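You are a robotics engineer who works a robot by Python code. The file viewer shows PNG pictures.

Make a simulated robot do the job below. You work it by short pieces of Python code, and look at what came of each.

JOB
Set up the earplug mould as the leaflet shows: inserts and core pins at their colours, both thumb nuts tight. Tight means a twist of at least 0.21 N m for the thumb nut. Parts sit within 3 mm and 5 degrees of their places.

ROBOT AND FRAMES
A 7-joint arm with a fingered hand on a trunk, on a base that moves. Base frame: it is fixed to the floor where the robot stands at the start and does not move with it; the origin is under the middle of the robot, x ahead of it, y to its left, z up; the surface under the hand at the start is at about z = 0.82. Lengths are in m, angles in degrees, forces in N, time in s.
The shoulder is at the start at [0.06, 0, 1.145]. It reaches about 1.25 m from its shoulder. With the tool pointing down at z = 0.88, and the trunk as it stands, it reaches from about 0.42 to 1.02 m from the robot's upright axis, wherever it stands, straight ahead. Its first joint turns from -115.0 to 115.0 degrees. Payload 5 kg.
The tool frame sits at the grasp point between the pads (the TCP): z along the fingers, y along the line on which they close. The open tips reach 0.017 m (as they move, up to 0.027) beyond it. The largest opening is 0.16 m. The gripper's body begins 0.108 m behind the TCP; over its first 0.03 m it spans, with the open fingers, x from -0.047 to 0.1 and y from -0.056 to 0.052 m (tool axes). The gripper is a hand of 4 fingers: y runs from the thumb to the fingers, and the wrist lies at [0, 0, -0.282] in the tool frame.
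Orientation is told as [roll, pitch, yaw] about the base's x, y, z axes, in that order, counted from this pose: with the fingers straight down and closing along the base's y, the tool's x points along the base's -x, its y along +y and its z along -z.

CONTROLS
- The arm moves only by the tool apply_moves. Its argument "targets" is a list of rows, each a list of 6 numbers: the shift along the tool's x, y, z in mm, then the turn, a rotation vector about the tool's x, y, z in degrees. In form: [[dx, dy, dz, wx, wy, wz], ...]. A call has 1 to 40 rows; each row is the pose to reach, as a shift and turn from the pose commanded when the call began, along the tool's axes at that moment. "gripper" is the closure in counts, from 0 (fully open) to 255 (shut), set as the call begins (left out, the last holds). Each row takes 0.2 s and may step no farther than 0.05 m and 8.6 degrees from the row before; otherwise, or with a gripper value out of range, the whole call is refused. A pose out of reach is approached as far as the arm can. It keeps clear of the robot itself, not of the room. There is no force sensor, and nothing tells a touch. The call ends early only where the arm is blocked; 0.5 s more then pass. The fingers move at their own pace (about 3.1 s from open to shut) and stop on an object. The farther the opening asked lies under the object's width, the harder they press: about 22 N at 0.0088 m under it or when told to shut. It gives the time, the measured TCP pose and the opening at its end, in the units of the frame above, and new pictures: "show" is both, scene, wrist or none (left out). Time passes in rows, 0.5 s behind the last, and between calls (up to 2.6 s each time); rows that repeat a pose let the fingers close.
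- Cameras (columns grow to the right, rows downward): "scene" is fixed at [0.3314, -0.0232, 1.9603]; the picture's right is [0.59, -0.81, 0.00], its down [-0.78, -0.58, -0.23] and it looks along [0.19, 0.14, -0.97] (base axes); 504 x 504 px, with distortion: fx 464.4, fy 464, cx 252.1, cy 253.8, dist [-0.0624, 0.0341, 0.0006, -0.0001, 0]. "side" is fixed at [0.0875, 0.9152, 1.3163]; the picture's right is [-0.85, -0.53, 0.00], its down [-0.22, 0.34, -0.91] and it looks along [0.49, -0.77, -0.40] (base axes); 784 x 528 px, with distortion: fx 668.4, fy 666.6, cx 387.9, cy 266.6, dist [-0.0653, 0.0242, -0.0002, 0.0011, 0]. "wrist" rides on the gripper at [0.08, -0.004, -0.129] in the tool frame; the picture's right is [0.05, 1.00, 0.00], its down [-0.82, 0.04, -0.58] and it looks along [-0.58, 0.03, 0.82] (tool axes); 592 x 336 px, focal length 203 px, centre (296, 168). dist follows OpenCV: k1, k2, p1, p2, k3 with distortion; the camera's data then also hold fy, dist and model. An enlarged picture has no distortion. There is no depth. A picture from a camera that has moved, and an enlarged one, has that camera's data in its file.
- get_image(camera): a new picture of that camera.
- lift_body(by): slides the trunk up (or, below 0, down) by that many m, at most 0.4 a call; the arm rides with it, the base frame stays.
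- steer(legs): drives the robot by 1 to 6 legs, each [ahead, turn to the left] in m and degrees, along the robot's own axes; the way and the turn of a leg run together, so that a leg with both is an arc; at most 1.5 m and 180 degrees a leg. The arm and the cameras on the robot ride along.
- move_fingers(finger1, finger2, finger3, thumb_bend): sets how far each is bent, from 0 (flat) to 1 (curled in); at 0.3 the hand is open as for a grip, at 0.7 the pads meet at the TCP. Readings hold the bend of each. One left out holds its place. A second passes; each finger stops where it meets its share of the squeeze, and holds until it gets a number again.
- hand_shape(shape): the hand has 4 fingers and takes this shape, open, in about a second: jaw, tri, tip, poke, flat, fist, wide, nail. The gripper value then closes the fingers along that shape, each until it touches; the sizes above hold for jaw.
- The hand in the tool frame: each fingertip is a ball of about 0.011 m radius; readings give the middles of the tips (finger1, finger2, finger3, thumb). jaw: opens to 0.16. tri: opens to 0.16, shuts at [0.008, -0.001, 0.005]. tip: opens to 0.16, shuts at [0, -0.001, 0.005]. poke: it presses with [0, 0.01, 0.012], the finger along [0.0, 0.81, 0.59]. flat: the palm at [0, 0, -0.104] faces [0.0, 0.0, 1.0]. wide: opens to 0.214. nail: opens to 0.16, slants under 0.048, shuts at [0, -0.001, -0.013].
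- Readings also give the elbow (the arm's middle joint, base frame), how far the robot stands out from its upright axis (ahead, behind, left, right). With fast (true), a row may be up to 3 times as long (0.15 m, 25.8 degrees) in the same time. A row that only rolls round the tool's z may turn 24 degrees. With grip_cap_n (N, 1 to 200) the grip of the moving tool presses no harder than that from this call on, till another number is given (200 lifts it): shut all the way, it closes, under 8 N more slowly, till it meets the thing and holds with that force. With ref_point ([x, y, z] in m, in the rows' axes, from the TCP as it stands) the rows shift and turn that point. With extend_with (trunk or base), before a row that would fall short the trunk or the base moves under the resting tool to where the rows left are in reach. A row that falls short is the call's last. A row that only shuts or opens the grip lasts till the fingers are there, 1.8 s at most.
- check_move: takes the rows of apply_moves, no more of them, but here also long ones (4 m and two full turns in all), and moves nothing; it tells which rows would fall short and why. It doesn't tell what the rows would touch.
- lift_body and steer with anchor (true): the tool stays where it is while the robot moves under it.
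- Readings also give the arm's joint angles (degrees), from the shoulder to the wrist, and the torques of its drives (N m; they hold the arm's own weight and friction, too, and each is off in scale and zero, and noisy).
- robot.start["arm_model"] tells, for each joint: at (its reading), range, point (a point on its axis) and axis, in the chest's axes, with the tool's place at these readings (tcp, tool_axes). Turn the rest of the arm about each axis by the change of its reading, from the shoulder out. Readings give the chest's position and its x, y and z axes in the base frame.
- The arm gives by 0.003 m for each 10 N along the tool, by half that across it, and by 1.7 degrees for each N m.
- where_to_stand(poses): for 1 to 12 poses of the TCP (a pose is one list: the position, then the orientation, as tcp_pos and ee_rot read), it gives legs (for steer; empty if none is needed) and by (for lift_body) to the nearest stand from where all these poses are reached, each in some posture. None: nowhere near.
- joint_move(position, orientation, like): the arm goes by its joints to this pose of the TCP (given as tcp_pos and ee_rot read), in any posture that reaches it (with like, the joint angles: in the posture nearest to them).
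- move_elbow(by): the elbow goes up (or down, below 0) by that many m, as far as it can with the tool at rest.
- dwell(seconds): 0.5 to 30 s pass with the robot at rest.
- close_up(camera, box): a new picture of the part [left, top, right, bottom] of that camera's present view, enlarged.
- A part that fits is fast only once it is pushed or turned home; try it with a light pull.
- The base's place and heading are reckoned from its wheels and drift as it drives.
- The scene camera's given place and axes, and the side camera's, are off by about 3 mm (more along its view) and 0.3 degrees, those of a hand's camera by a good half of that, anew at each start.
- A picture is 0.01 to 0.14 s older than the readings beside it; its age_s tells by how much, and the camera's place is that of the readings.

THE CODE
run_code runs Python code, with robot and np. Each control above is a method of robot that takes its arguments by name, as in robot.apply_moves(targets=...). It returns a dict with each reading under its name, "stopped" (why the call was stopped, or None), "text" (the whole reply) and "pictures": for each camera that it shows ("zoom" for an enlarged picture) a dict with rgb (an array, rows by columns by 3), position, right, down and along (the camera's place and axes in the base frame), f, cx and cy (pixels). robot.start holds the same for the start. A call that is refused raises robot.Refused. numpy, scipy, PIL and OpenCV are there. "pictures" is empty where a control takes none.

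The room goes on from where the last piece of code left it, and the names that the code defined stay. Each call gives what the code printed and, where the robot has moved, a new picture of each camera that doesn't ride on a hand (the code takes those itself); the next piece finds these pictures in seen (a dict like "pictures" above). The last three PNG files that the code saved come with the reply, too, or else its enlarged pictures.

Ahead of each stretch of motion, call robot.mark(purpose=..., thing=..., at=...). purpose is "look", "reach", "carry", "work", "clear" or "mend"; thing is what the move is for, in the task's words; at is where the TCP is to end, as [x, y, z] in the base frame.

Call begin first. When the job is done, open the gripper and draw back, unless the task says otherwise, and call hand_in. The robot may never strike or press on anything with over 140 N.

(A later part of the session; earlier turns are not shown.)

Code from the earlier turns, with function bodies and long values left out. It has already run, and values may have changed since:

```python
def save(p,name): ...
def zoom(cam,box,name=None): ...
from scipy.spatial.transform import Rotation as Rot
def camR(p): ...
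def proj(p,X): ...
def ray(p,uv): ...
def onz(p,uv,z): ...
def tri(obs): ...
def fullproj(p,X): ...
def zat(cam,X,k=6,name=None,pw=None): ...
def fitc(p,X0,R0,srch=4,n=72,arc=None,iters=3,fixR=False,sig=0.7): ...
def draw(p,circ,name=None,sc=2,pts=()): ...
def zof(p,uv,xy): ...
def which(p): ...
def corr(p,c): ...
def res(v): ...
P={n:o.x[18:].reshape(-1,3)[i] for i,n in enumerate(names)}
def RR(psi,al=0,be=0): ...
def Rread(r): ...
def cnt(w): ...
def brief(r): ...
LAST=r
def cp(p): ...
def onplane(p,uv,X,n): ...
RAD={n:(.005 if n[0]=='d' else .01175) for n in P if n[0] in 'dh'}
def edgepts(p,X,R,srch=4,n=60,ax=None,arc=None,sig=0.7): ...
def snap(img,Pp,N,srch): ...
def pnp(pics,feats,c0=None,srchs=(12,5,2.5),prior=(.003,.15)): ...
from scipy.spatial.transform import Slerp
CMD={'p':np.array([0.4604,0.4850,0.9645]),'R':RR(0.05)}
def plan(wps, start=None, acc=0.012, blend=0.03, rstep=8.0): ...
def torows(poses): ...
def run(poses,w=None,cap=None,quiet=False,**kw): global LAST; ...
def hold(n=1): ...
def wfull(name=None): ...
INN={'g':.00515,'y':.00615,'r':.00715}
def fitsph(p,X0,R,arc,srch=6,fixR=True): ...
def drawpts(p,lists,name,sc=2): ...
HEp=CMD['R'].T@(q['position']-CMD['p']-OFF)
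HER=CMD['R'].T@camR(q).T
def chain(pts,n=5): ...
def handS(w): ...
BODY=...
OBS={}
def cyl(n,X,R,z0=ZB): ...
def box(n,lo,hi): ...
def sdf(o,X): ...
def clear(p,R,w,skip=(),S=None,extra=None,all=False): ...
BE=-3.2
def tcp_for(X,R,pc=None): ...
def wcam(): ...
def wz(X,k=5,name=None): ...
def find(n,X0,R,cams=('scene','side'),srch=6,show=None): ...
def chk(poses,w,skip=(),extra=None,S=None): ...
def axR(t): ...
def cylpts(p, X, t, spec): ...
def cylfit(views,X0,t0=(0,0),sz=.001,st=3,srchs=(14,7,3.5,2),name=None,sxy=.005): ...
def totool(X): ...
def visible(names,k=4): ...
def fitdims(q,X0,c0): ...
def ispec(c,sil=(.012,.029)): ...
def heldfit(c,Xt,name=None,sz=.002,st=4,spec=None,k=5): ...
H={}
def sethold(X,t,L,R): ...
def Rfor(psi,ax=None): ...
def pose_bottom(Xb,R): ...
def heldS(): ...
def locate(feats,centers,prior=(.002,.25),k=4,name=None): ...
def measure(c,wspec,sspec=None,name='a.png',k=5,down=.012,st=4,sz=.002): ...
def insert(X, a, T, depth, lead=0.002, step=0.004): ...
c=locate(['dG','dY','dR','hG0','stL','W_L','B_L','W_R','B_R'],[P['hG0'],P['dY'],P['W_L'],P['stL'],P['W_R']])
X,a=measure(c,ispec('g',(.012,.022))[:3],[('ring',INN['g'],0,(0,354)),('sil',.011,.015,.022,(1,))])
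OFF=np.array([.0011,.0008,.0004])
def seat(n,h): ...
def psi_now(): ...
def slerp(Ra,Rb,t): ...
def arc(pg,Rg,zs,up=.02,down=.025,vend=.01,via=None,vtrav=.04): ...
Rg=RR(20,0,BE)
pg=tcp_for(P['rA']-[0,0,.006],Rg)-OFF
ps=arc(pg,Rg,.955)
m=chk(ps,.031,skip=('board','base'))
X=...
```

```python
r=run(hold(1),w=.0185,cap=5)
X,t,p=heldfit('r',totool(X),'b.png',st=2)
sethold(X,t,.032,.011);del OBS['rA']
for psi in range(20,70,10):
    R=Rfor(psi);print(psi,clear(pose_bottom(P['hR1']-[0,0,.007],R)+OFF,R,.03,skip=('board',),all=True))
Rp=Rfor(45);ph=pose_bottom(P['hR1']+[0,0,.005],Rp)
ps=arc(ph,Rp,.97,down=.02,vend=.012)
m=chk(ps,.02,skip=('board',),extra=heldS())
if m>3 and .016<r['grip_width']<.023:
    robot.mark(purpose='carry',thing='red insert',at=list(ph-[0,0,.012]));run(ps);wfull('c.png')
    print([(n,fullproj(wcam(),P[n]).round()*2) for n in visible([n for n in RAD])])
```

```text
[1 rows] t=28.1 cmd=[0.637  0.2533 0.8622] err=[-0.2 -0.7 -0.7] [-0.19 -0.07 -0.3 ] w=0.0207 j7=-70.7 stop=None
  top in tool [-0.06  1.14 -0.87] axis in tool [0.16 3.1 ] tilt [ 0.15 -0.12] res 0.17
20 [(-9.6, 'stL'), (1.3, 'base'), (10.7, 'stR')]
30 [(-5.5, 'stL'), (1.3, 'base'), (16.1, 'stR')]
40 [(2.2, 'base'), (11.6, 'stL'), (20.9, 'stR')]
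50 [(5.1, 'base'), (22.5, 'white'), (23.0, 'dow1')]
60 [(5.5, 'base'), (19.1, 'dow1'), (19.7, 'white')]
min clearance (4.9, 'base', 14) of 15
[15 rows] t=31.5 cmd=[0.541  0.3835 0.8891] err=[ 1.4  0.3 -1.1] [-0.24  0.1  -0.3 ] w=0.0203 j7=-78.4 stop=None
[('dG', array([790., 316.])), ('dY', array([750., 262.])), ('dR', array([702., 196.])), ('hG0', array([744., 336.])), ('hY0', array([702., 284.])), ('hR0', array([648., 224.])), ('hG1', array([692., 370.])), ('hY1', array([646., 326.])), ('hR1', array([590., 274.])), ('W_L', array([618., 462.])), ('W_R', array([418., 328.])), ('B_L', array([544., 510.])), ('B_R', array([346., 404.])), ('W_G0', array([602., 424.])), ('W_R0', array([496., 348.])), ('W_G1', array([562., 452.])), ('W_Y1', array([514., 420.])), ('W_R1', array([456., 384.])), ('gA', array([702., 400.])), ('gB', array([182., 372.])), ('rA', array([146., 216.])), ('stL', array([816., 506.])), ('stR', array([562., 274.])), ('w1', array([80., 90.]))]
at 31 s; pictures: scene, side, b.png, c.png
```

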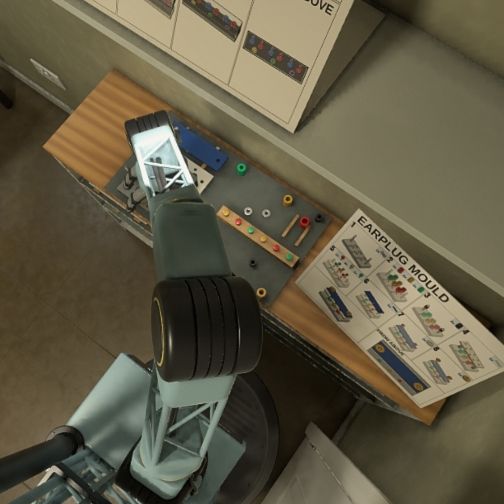

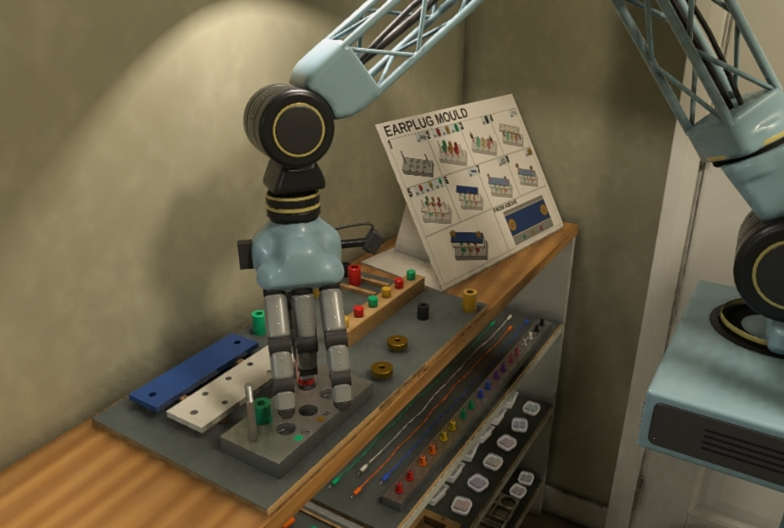

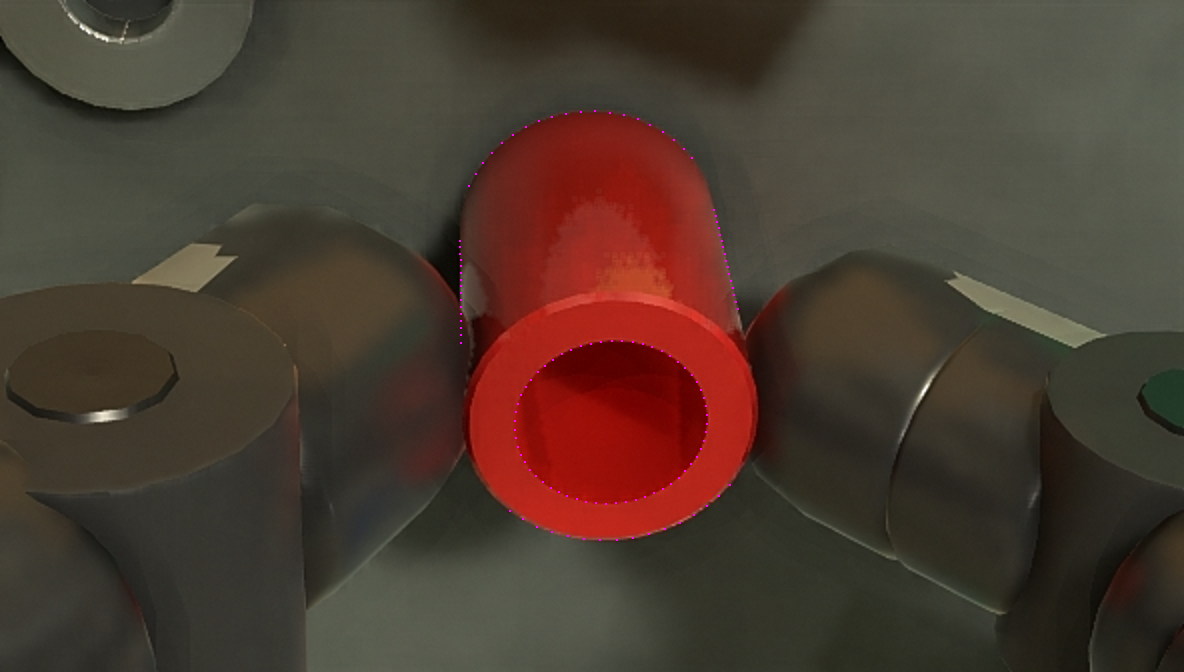

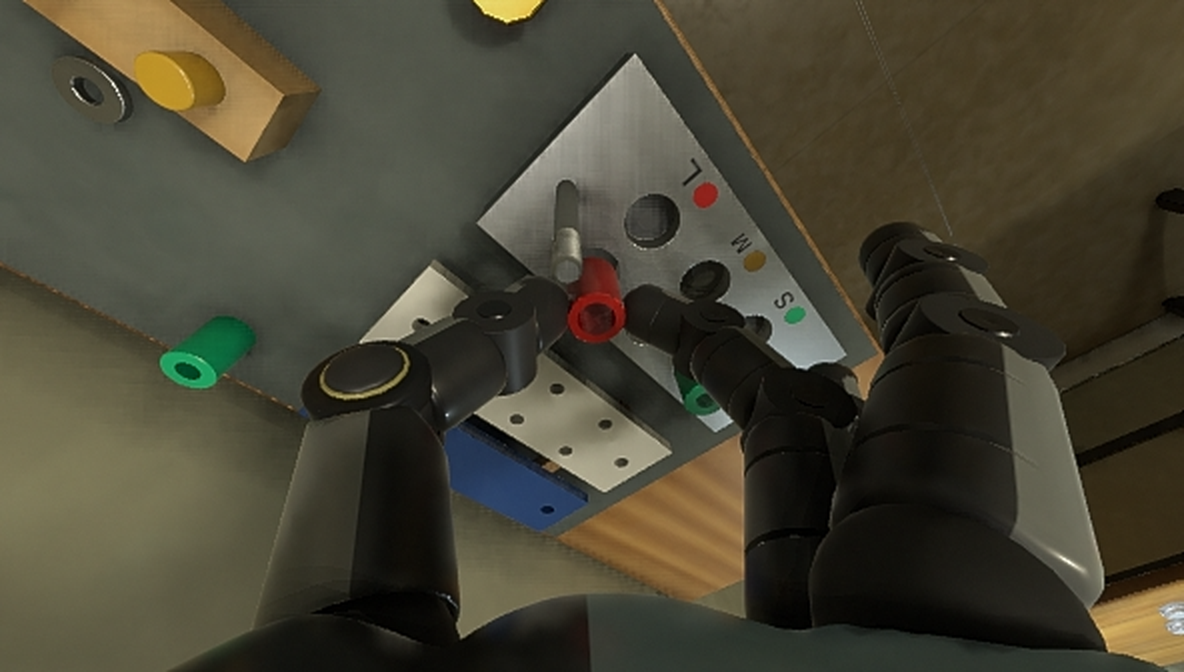

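```python
brief(LAST)
c=locate(['dG','dY','dR','hR0','hY0','stR','W_L','B_L','W_G0','W_G1','W_Y1','w1',(P['gB'],INN['g'])],[P['hR0'],P['dY'],P['W_G1'],P['gB'],P['w1']],name='b.png')
X,a=measure(c,[('ring',INN['r'],0,(0,354)),('ring',.011,.00055,(130,230)),('sil',.011,.012,.029),('ring',.011,.031,(-10,60))])
print(P['hR1'])
zat('side',P['hY0']+[0,0,.04],k=4,name='c.png');
```

```text
t 31.5 tcp [0.5424, 0.3838, 0.888] rot [3.0, 0.4, 44.7] w 0.0203 stop None
  j [-3.8, 29.7, 43.3, 106.7, -21.2, 53.2, -78.4] el [0.3312, 0.0485, 1.4149] tq [3.42, -26.55, 2.71, -11.44, 0.23, 0.01, 0.4]
  tips [[0.0301, 0.1008, 0.0014], [-0.0005, 0.02, 0.0056], [-0.0306, 0.1005, 0.002], [0.0003, -0.0219, 0.0035]] bend [0.22, 0.66, 0.22, 0.65]
  pnp [1.01 0.21 0.18] [-0.3  -0.08 -0.22] res 0.21 n 17
  top [542.75 384.72 890.71] bottom [542.94 384.47 858.71] tilt [-0.45 -0.34] res 0.17 | in tool [-0.21  1.41 -1.21] [0.23 3.39]
[0.5414 0.3851 0.8534]
at 31 s; pictures: b.png, a.png, c.png
```

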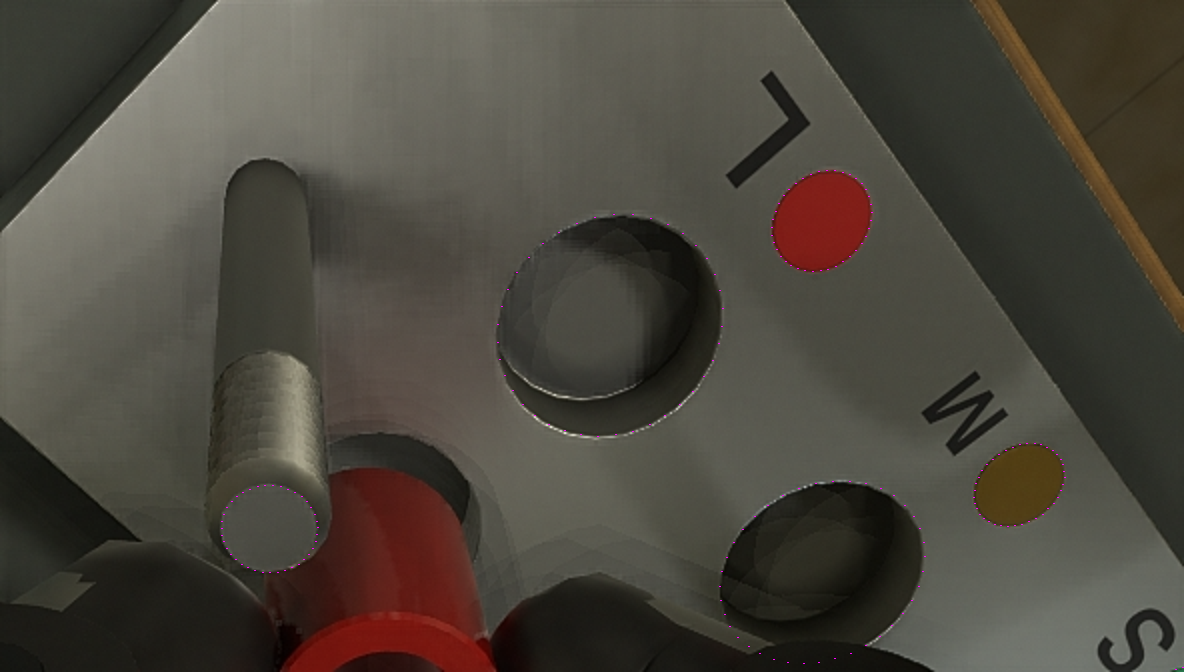

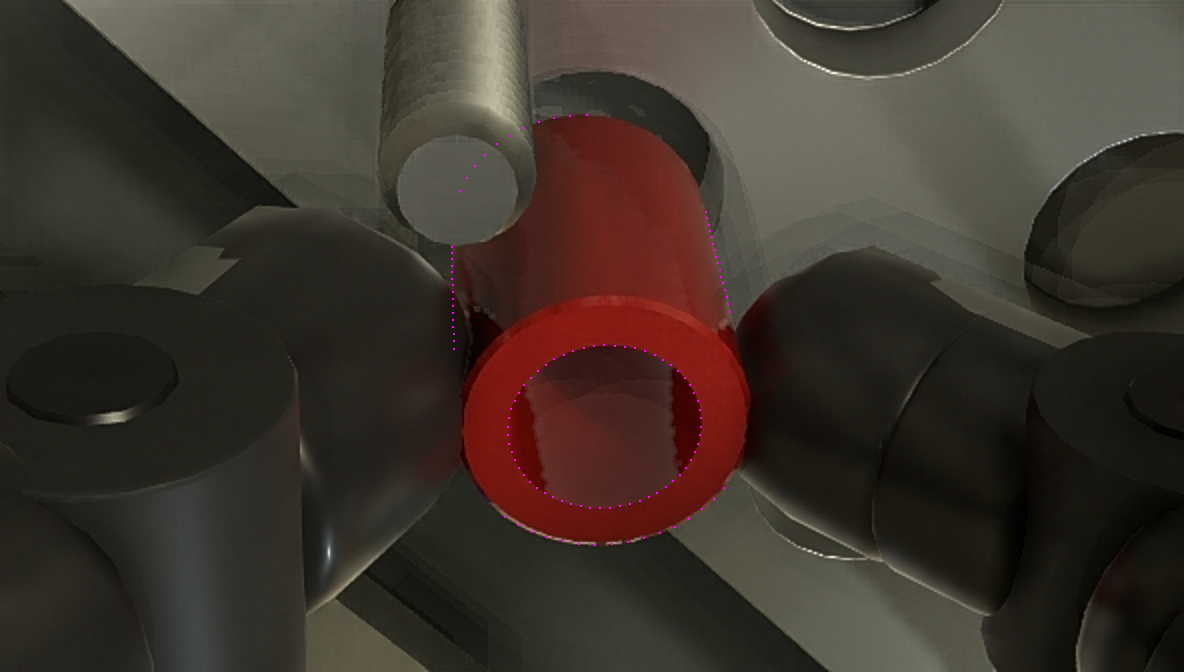

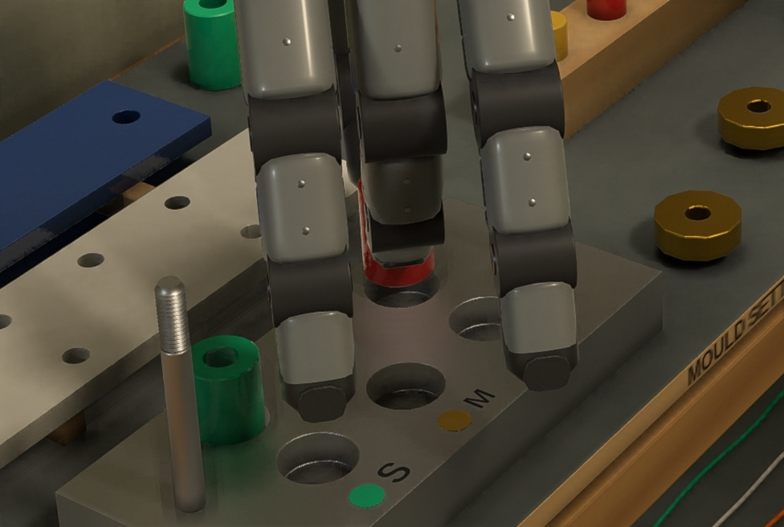

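```python
def handS(w,sp=True):
    h=w/2;d=h-.018
    S=chain([(0,h+.010,.006,.010),(0,h+.028,-.014,.0135),(0,.058+d*.35,-.054,.016),(0,.037,-.105,.016)])+[np.array((0,h+.011,.017,.003))]
    S+=chain([(0,-h-.012,.0035,.012),(0,-h-.022,-.019,.015),(0,-.0625+-d*.2,-.055,.018),(0,-.04,-.103,.018)])+[np.array((0,-h-.016,.018,.003))]
    for x in(-.03,.03):
        S+=chain([(x,.123,-.014,.012),(x,.107,-.038,.014),(x,.08,-.067,.016),(x,.037,-.105,.016)])
        if sp:S+=chain([(x,.098,.003,.012),(x,.095,-.026,.014),(x,.077,-.062,.016)])
    return np.array(S+BODY)
r=run(insert(X,a,P['hR1'],.007));brief(r)
c=locate(['dG','dY','dR','hR0','hY0','stR','W_L','B_L','W_G0','W_G1','W_Y1','w1',(P['gB'],INN['g'])],[P['hR0'],P['dY'],P['W_G1'],P['gB'],P['w1']])
X,a=measure(c,[('ring',INN['r'],0,(0,354)),('ring',.011,.00055,(130,230)),('sil',.011,.012,.022)])
```

```text
[5 rows] t=32.7 cmd=[0.5396 0.3838 0.8769] err=[ 0.3 -0.1 -0.5] [-0.2   0.11  0.09] w=0.0203 j7=-78.6 stop=None
t 32.7 tcp [0.5399, 0.3837, 0.8764] rot [3.6, 0.3, 45.1] w 0.0203 stop None
  j [-3.8, 30.6, 43.1, 107.4, -21.6, 51.8, -78.6] el [0.3384, 0.0457, 1.4066] tq [2.1, -26.75, 4.69, -10.88, 0.13, 0.01, 0.45]
  tips [[0.0301, 0.1008, 0.0014], [-0.0005, 0.02, 0.0056], [-0.0306, 0.1005, 0.002], [0.0003, -0.0219, 0.0035]] bend [0.22, 0.66, 0.22, 0.65]
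  pnp [1.3  0.06 0.27] [-0.34 -0.12  0.28] res 0.21 n 17
  top [541.17 385.26 878.52] bottom [541.27 385.26 846.52] tilt [ 0.01 -0.18] res 0.15 | in tool [-0.22  1.42 -1.2 ] [0.37 3.45]
at 33 s; pictures: scene, side, a.png
```

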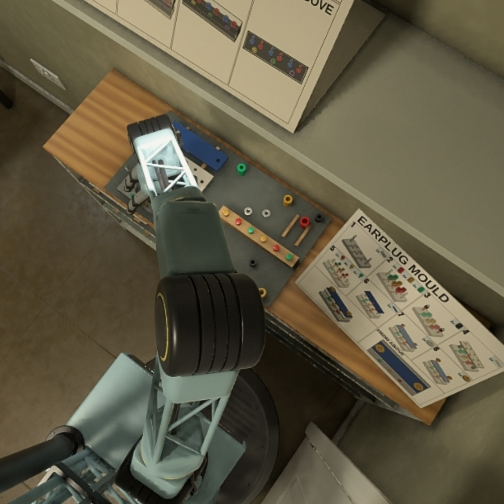

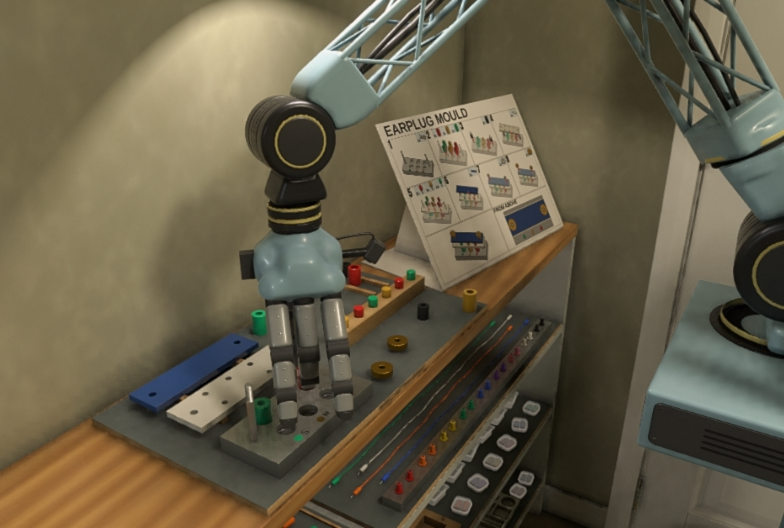

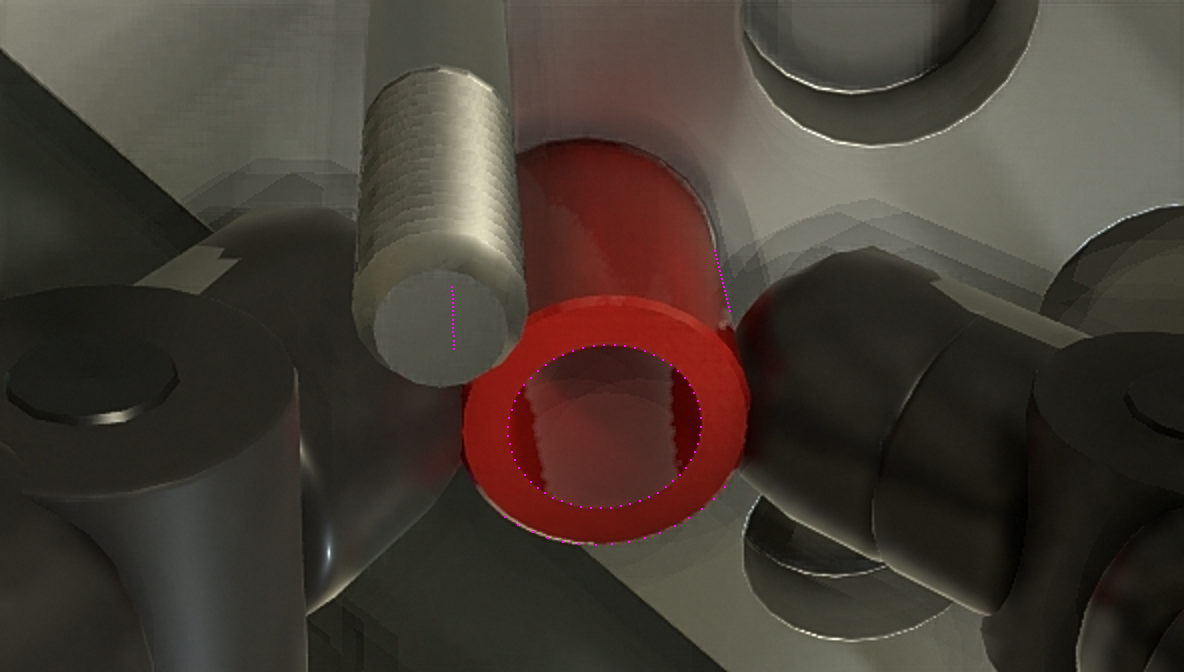

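```python
seat('rA','hR1')
def goto_part(n,thing,psi,al=0,be=BE,depth=.006,w=.031,zs=.96,prev=None,via=None,skip=('board','base'),minc=2,dry=False,rel=None):
    Rg=RR(psi,al,be);pg=tcp_for(P[n]-[0,0,depth],Rg)-OFF
    ps=arc(pg,Rg,zs,via=via);m=chk(ps,w,skip=skip,S=handS(w,False))
    if dry or m<minc: print('NOT RUN');return False
    robot.mark(purpose='clear',thing=prev,at=list(CMD['p']));run(hold(1),w=rel or w)
    robot.mark(purpose='reach',thing=thing,at=list(pg));run(ps,w=w if rel else None);return True
if goto_part('yA','yellow insert',40,prev='red insert'):
    X,t,p=heldfit('y',totool(P['yA']),'a.png',st=.5)
    ob,ims=find('rA',P['rA'],INN['r'],cams=('side','scene'),srch=6);ims[0].save('b.png');print(tri(ob)[0])
    sethold(X,t,.032,.011)
    for psi in list(range(-70,-20,10))+list(range(30,100,10)):
        R=Rfor(psi);print(psi,clear(pose_bottom(P['hY1']-[0,0,.007],R)+OFF,R,.03,skip=('board','base'),all=True))
```

```text
min clearance (3.5, 'yA', 18) of 20
[1 rows] t=34.2 cmd=[0.5396 0.3838 0.8769] err=[ 0.5 -0.2 -0.3] [-0.2   0.11  0.09] w=0.0311 j7=-78.6 stop=None
[20 rows] t=38.6 cmd=[0.4764 0.0591 0.8622] err=[ 1.3  0.5 -2.5] [0.15 0.13 0.2 ] w=0.0314 j7=-119.1 stop=None
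  top in tool [ 0.63  0.24 -0.62] axis in tool [0.13 3.19] tilt [ 0.09 -0.1 ] res 0.17
  rA side [540.9713 385.1857 875.75  ] 7.13 0.01
  rA scene [540.9465 385.2282 875.75  ] 7.11 0.01
[0.5409 0.3852 0.8758]
-70 [(16.4, 'rA'), (16.5, 'white'), (19.0, 'gA')]
-60 [(11.8, 'rA'), (14.8, 'gA'), (16.5, 'white')]
-50 [(6.8, 'rA'), (9.9, 'gA'), (16.5, 'white')]
-40 [(1.7, 'rA'), (5.0, 'gA'), (12.7, 'stR')]
-30 [(-3.3, 'rA'), (0.1, 'gA'), (1.7, 'stR')]
30 [(-6.1, 'stL'), (-2.4, 'rA'), (-1.4, 'gA')]
40 [(-4.2, 'stL'), (2.7, 'rA'), (3.3, 'gA')]
50 [(5.9, 'stL'), (7.7, 'rA'), (8.3, 'gA')]
60 [(12.7, 'rA'), (13.2, 'gA'), (17.9, 'stL')]
70 [(17.3, 'rA'), (17.5, 'gA'), (19.2, 'white')]
80 [(18.0, 'white'), (21.6, 'gA'), (21.6, 'rA')]
90 [(17.7, 'white'), (24.8, 'gA'), (25.6, 'rA')]
at 39 s; pictures: scene, side, a.png, b.png
```

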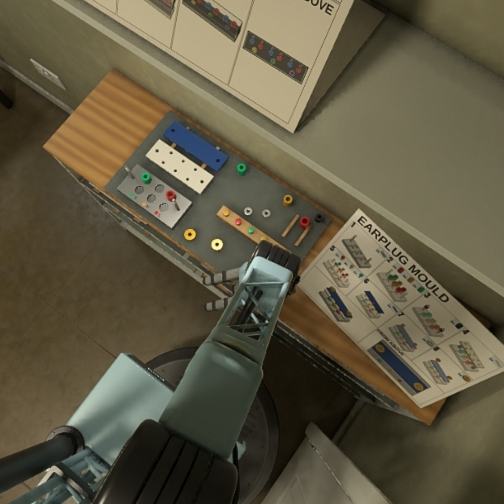

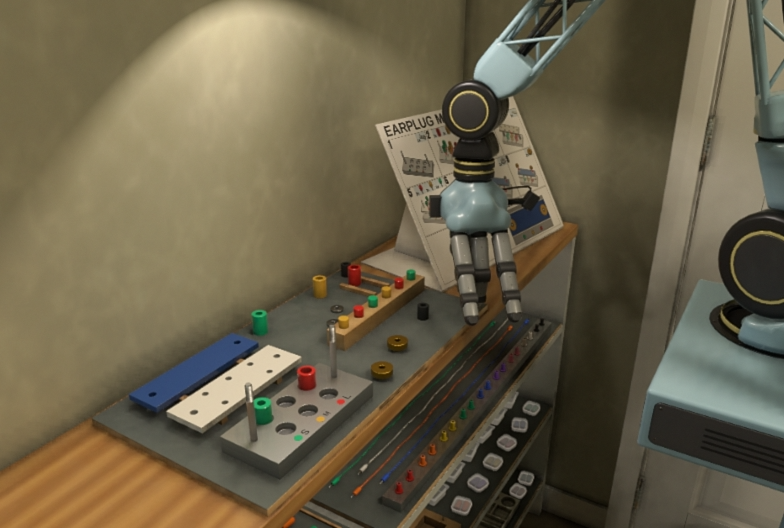

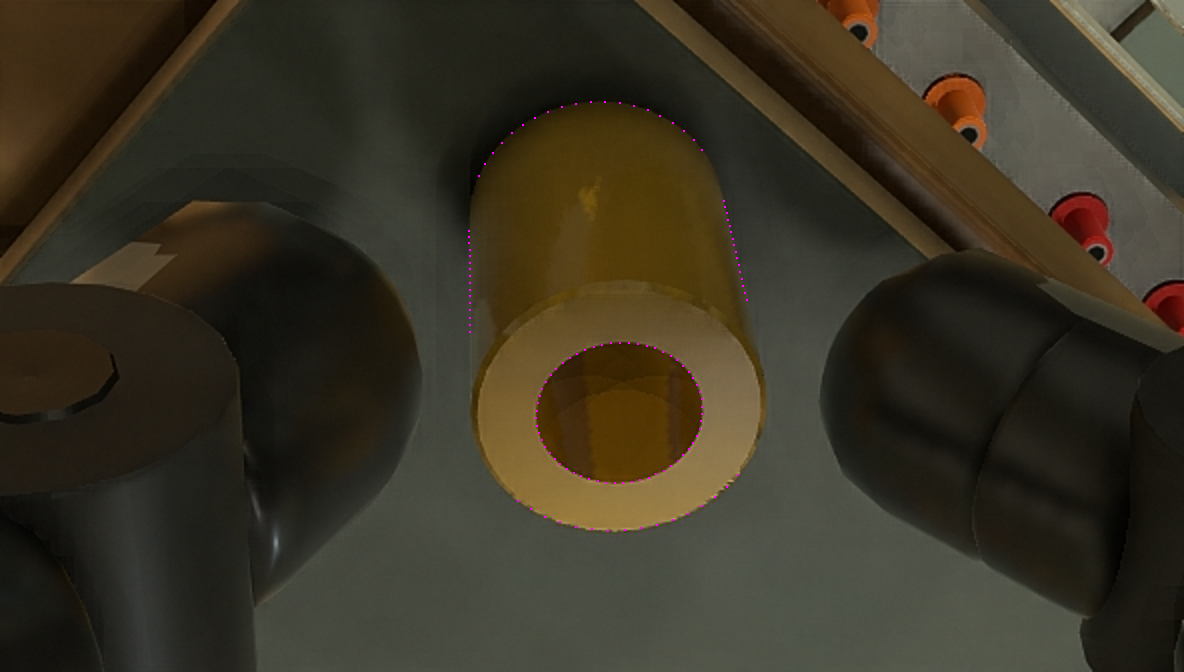

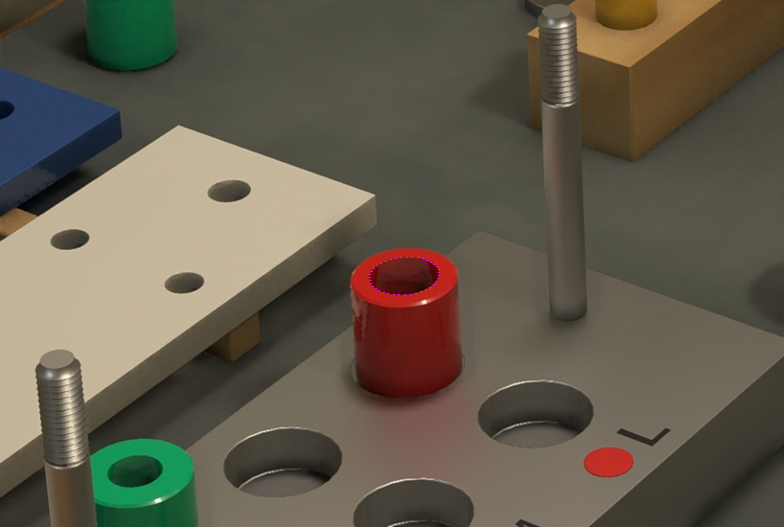

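```python
def grip_carry(n,X,hole,psi,thing,w=.0185,L=.032,Rr=.011,spec=None,zs=.975,hov=.005,via=None,wr=(.016,.023),sz=.002):
    r=run(hold(1),w=w,cap=5);print('  bend',r['bend'])
    X,t,p=heldfit(n[0],totool(X),'b.png',st=2,spec=spec,sz=sz)
    if not wr[0]<r['grip_width']<wr[1]: print('GRIP?');return False
    sethold(X,t,L,Rr);OBS.pop(n,None)
    Rp=Rfor(psi);ph=pose_bottom(P[hole]+[0,0,hov],Rp);ps=arc(ph,Rp,zs,down=.02,vend=.012,via=via)
    m=chk(ps,w,skip=('board',)+((hole,) if hole in OBS else ()),extra=heldS())
    if m<2: print('NOT RUN');return False
    robot.mark(purpose='carry',thing=thing,at=list(ph-[0,0,.012]));r=run(ps);print('  bend',r['bend']);wfull('c.png');return True
def occluded(X,R=.006):
    S=handS(max(LAST['grip_width'],.015));S=np.r_[S[:-len(BODY)],heldS()];C=CMD['p']+OFF+S[:,:3]@CMD['R'].T;o=wcam()['position'];d=X-o;L=np.linalg.norm(d);d=d/L
    s=(C-o)@d;dist=np.linalg.norm(C-o-s[:,None]*d,axis=1);return np.any((dist<S[:,3]+R*s/L*.3)&(s>0)&(s<L))
def autoloc(names,extra=(),name=None,prior=(.002,.25)):
    v=wcam();ok=[n for n in visible(names) if not occluded(P[n]) and fullproj(v,P[n])[1]<290]
    U=[fullproj(v,P[n]) for n in ok];cs=[];cu=[]
    for n,u in zip(ok,U):
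        if not any(abs(u[0]-q[0])<60 and abs(u[1]-q[1])<28 for q in cu):cs.append(P[n]);cu.append(u)
    print('  feats',ok);return locate(ok+list(extra),cs,name=name,prior=prior)
PLF=['W_L','W_R','B_L','B_R','W_G0','W_R0','W_G1','W_Y1','W_R1'];DOT=['dG','dY','dR','stL','stR']
if grip_carry('yA',X,'hY1',60,'yellow insert'):
    c=autoloc(DOT+PLF+['hG0','hY0','hR0','w1'])
    X,a=measure(c,ispec('y'));print(P['hY1'])
```

```text
[1 rows] t=40.1 cmd=[0.4764 0.0591 0.8622] err=[ 1.3  0.5 -2.3] [0.22 0.05 0.2 ] w=0.022 j7=-119.2 stop=None
  bend [0.14, 0.66, 0.14, 0.65]
  top in tool [ 0.63  0.73 -1.1 ] axis in tool [0.1  3.03] tilt [0.19 0.04] res 0.13
min clearance (4.9, 'base', 20) of 21
[21 rows] t=44.8 cmd=[0.541  0.4244 0.8889] err=[ 0.7  0.1 -1. ] [-0.03 -0.25 -0.1 ] w=0.0205 j7=-91.6 stop=None
  bend [0.16, 0.66, 0.16, 0.65]
  feats ['dG', 'dY', 'dR', 'stL', 'stR', 'W_L', 'W_R', 'B_R', 'W_R0', 'W_R1', 'hY0', 'hR0']
  pnp [ 0.37 -0.15  0.43] [-0.17 -0.32 -0.03] res 0.21 n 26
  top [542.13 424.46 890.72] bottom [542.77 424.06 858.73] tilt [-0.72 -1.13] res 0.02 | in tool [ 0.72  0.84 -1.  ] [0.03 4.  ]
[0.5412 0.425  0.8534]
at 45 s; pictures: scene, side, b.png, c.png, a.png
```

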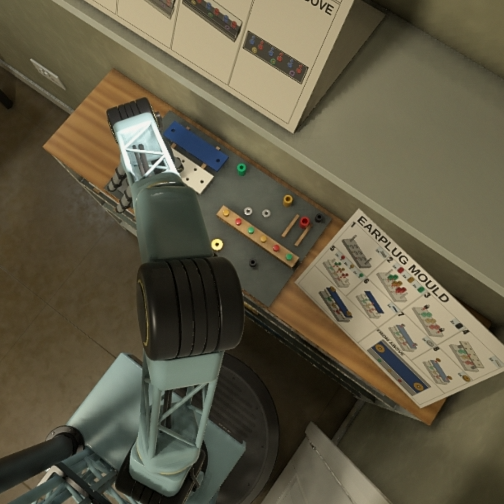

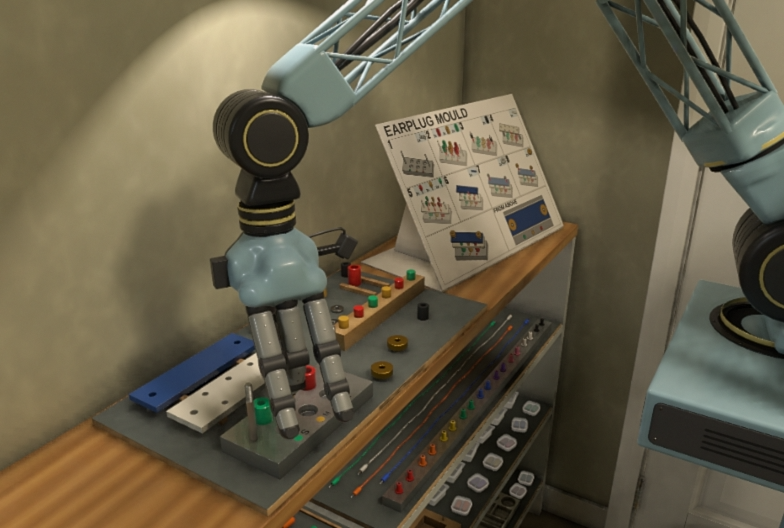

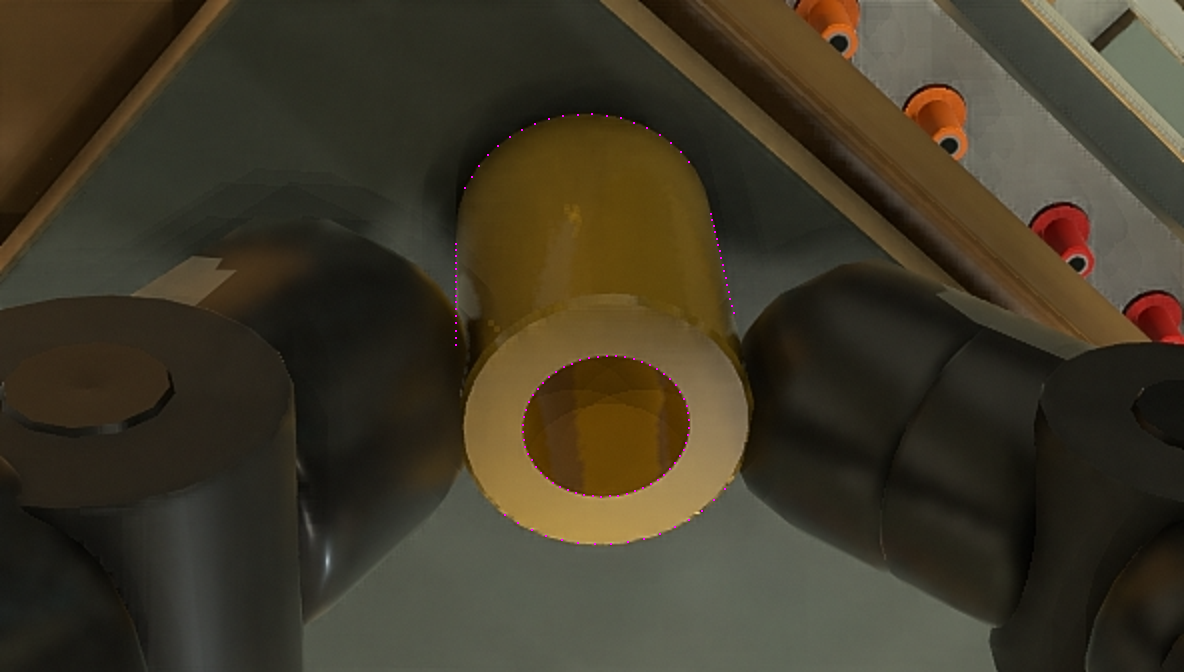

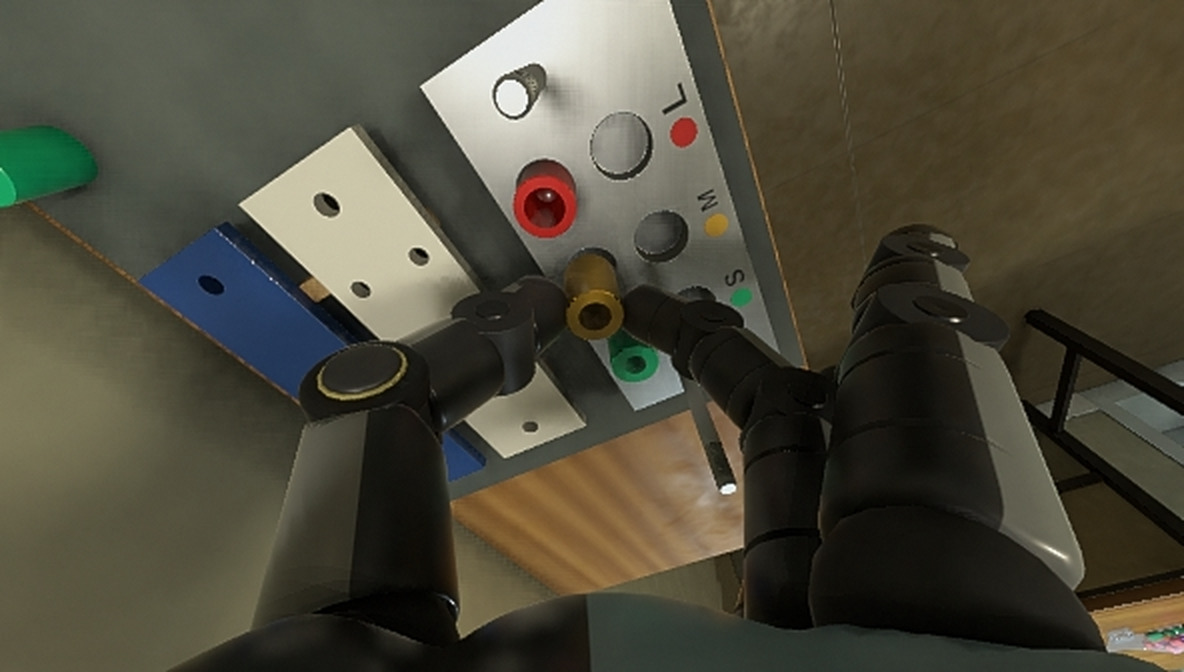

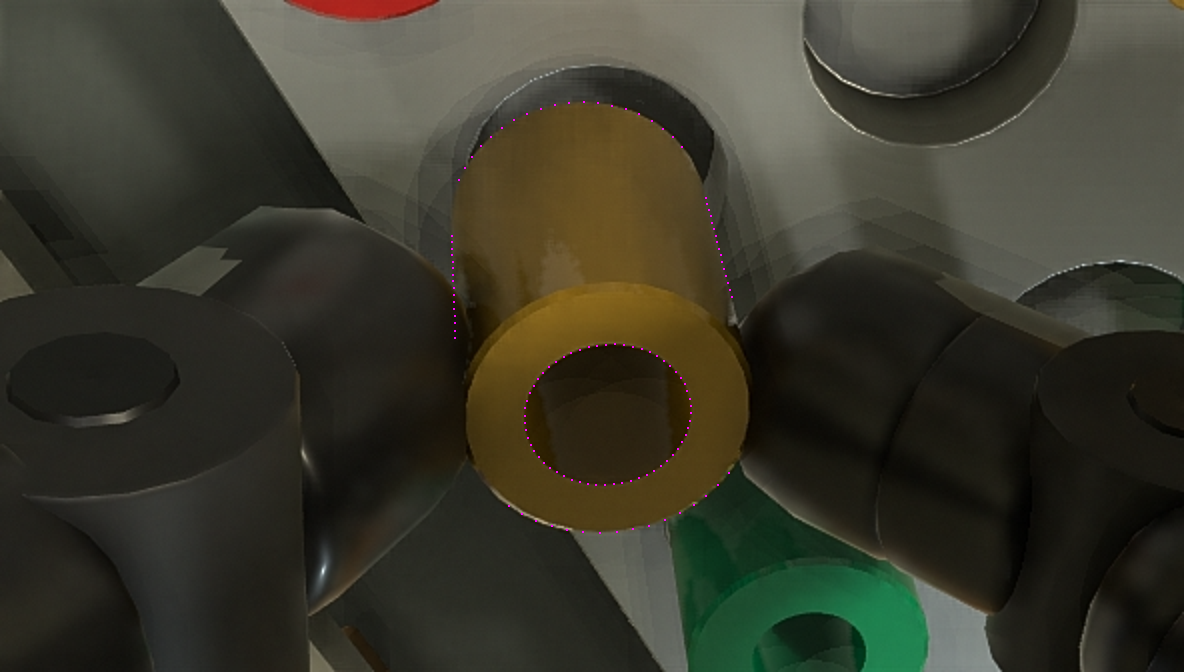

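```python
r=run(insert(X,a,P['hY1'],.007))
c=autoloc(DOT+PLF+['hG0','hY0','hR0','w1'])
X,a=measure(c,ispec('y',(.012,.022))[:3])
seat('yA','hY1')
for al in (12,):
    OB2=dict(OBS)
    for n,h in [('gB','hG0'),('yB','hY0'),('rB','hR0')]:
        print(h,[(psi,clear(tcp_for(P[h]+[0,0,.025-.006],RR(psi,al,BE)),RR(psi,al,BE),.027,skip=('base','board'))) for psi in range(-60,61,10)])
        cyl('x'+n,P[h]+[0,0,.0223],.011)
    OBS.clear();OBS.update(OB2)
```

```text
[5 rows] t=46.2 cmd=[0.54   0.425  0.8766] err=[ 1.   0.8 -1.9] [ 0.   -0.08 -0.1 ] w=0.0205 j7=-92.8 stop=None
  feats ['dG', 'dY', 'dR', 'stR', 'W_L', 'W_R', 'B_R', 'W_G0', 'W_R0', 'W_R1', 'hY0', 'hR0']
  pnp [ 0.62 -0.01 -0.03] [-0.15 -0.35  0.02] res 0.21 n 22
  top [541.45 425.35 877.83] bottom [541.48 425.55 845.83] tilt [ 0.37 -0.06] res 0.04 | in tool [ 0.6   0.85 -0.78] [0.35 3.86]
hG0 [(-60, (-4.4, 'gA')), (-50, (-4.5, 'stL')), (-40, (-10.7, 'stL')), (-30, (-16.1, 'stL')), (-20, (-9.6, 'stL')), (-10, (-3.2, 'stL')), (0, (2.9, 'stL')), (10, (8.3, 'yA')), (20, (4.3, 'yA')), (30, (1.2, 'yA')), (40, (-0.3, 'yA')), (50, (-1.7, 'gA')), (60, (-6.0, 'gA'))]
hY0 [(-60, (-4.4, 'yA')), (-50, (-1.8, 'stL')), (-40, (-5.9, 'stL')), (-30, (-2.2, 'xgB')), (-20, (-5.7, 'xgB')), (-10, (-8.4, 'xgB')), (0, (-9.2, 'xgB')), (10, (-7.7, 'xgB')), (20, (-10.3, 'stR')), (30, (-8.2, 'stR')), (40, (-0.3, 'rA')), (50, (-1.6, 'yA')), (60, (-5.9, 'yA'))]
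hR0 [(-60, (-4.4, 'rA')), (-50, (-0.7, 'yA')), (-40, (-6.1, 'gA')), (-30, (-14.0, 'stL')), (-20, (-5.7, 'xyB')), (-10, (-8.4, 'xyB')), (0, (-11.7, 'stL')), (10, (-7.7, 'xyB')), (20, (-10.3, 'stR')), (30, (-16.3, 'stR')), (40, (-14.4, 'stR')), (50, (-8.2, 'stR')), (60, (-5.9, 'rA'))]
at 46 s; pictures: scene, side, a.png
```

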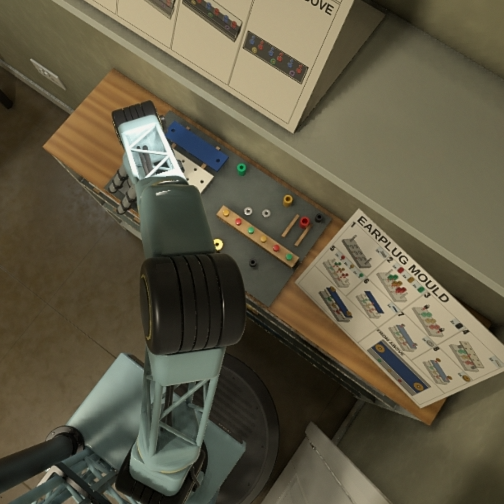

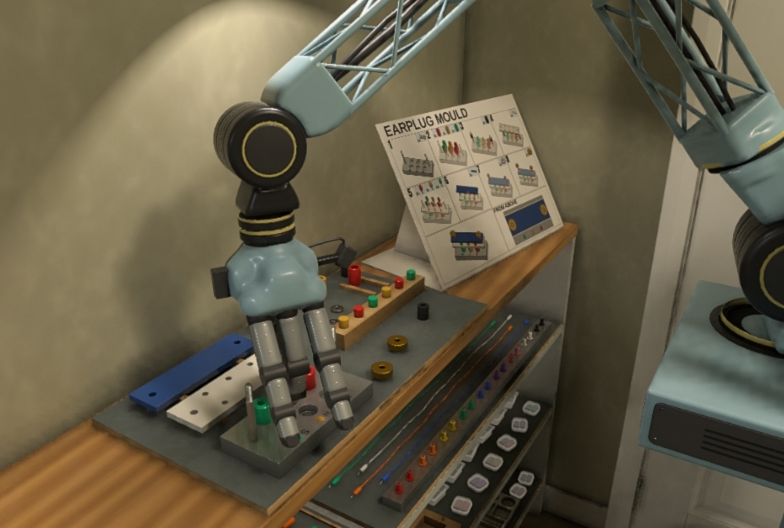

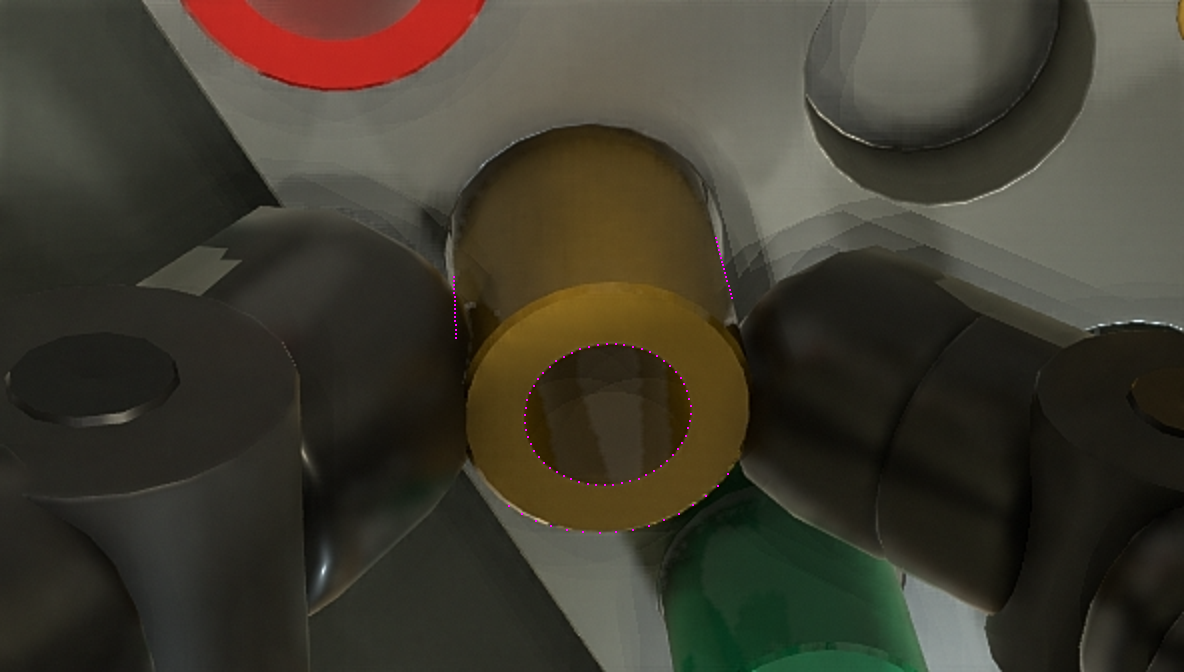

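```python
import itertools
HH={'gB':'hG0','yB':'hY0','rB':'hR0'}
for n in HH:
    print(n,[(al,max((clear(tcp_for(P[n]-[0,0,.005],RR(psi,al,BE)),RR(psi,al,BE),.031,skip=(n,'board'))[0],psi) for psi in range(-10,31,3))) for al in (0,4,8,12)])
AL={'gB':10,'yB':10,'rB':4}
OB2=dict(OBS)
for n in HH:
    oth=[m for m in HH if m!=n]
    for pre in [(),(oth[0],),(oth[1],),tuple(oth)]:
        for m in pre:cyl('x'+m,P[HH[m]]+[0,0,.0223],.011)
        al=AL[n];s=[(clear(tcp_for(P[HH[n]]+[0,0,.0275-.005],RR(psi,al,BE)),RR(psi,al,BE),.026,skip=('base','board')),psi) for psi in range(-150,130,3)]
        pk=[s[i] for i in range(1,len(s)-1) if s[i][0][0]>=s[i-1][0][0] and s[i][0][0]>s[i+1][0][0] and s[i][0][0]>0]
        print(n,'after',pre,pk)
        OBS.clear();OBS.update(OB2)
```

```text
gB [(0, (-24.5, -10)), (4, (-6.1, -4)), (8, (0.5, 11)), (12, (-1.1, 11))]
yB [(0, (-24.8, -10)), (4, (-6.4, -4)), (8, (11.0, 5)), (12, (16.0, 11))]
rB [(0, (-1.9, -10)), (4, (5.1, 17)), (8, (5.6, 17)), (12, (5.6, 17))]
gB after () [((1.9, 'yA'), -147), ((2.1, 'gA'), -135), ((8.6, 'yA'), 12)]
gB after ('yB',) [((1.9, 'yA'), -147), ((2.1, 'gA'), -135), ((1.9, 'xyB'), 39)]
gB after ('rB',) [((1.9, 'yA'), -147), ((2.1, 'gA'), -135), ((8.6, 'yA'), 12)]
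gB after ('yB', 'rB') [((1.9, 'yA'), -147), ((2.1, 'gA'), -135), ((1.9, 'xyB'), 39)]
yB after () [((2.2, 'yA'), -135), ((5.8, 'stL'), -15), ((2.0, 'rA'), 39)]
yB after ('gB',) [((2.2, 'yA'), -135), ((2.0, 'rA'), 39)]
yB after ('rB',) [((2.2, 'yA'), -135), ((1.8, 'xrB'), 39)]
yB after ('gB', 'rB') [((2.2, 'yA'), -135), ((1.8, 'xrB'), 39)]
rB after () [((0.5, 'gA'), -48), ((1.4, 'stL'), -15)]
rB after ('gB',) [((0.5, 'gA'), -48), ((1.4, 'stL'), -15)]
rB after ('yB',) [((0.5, 'gA'), -48)]
rB after ('gB', 'yB') [((0.5, 'gA'), -48)]
at 46 s; pictures: none, as the robot has not moved
```

```python
al=12
print([(psi,clear(tcp_for(P['hR0']+[0,0,.026-.005],RR(psi,al,BE)),RR(psi,al,BE),.028,skip=('base','board'))) for psi in range(-24,3,3)])
print([(psi,clear(tcp_for(P['rB']-[0,0,.005],RR(psi,al,BE)),RR(psi,al,BE),.031,skip=('rB','board'),all=True)) for psi in range(0,21,5)])
if goto_part('rB','red insert',12,al=12,depth=.0055,prev='yellow insert',zs=.955):
    brief(LAST)
    X,t,p=heldfit('r',totool(P['rB']),'a.png',st=.5);print('grip pt',totool(X-[0,0,.0055])*1e3)
    ob,ims=find('yA',P['yA'],INN['y'],cams=('side','scene'),srch=6);print(tri(ob)[0])
```

```text
[(-24, (-11.3, 'stL')), (-21, (-5.7, 'stL')), (-18, (-0.2, 'stL')), (-15, (4.0, 'gA')), (-12, (2.3, 'gA')), (-9, (1.3, 'gA')), (-6, (-0.1, 'stL')), (-3, (-5.7, 'stL')), (0, (-11.7, 'stL'))]
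[(0, [(5.0, 'dow4'), (7.8, 'dow3'), (11.1, 'yB')]), (5, [(4.8, 'dow4'), (7.8, 'dow3'), (11.4, 'kB')]), (10, [(4.9, 'dow4'), (7.8, 'dow3'), (9.1, 'kB')]), (15, [(5.8, 'dow4'), (6.9, 'kB'), (7.3, 'leaflet')]), (20, [(3.4, 'leaflet'), (4.7, 'kB'), (7.1, 'dow4')])]
min clearance (3.5, 'rB', 19) of 21
[1 rows] t=47.7 cmd=[0.54   0.425  0.8766] err=[ 0.8  0.7 -1.6] [ 0.   -0.08 -0.1 ] w=0.0305 j7=-92.8 stop=None
[21 rows] t=52.3 cmd=[0.6823 0.0764 0.8627] err=[-0.6  1.2 -0.9] [ 0.12 -0.08  0.22] w=0.0306 j7=-88.4 stop=None
t 52.3 tcp [0.6817, 0.0776, 0.8618] rot [3.3, -12.1, 12.2] w 0.0306 stop None
  j [16.2, 23.3, 25.3, 115.2, -9.9, 32.1, -88.4] el [0.2895, -0.047, 1.4384] tq [0.62, -24.94, 1.3, -11.49, 0.1, -0.39, 0.39]
  tips [[0.0301, 0.1184, -0.0097], [-0.0003, 0.0243, 0.0067], [-0.0292, 0.1239, -0.0142], [0.0, -0.0273, 0.0047]] bend [0.05, 0.63, 0.01, 0.62]
  top in tool [-0.1  -0.15  0.41] axis in tool [-11.78   3.11] tilt [ 0.05 -0.13] res 0.18
grip pt [ 1.0483 -0.4536  5.7858]
  yA side [541.1046 425.2583 875.7484] 6.14 0.01
  yA scene [541.1053 425.1188 875.7484] 6.13 0.01
[0.5411 0.4252 0.8757]
at 52 s; pictures: scene, side, a.png
```

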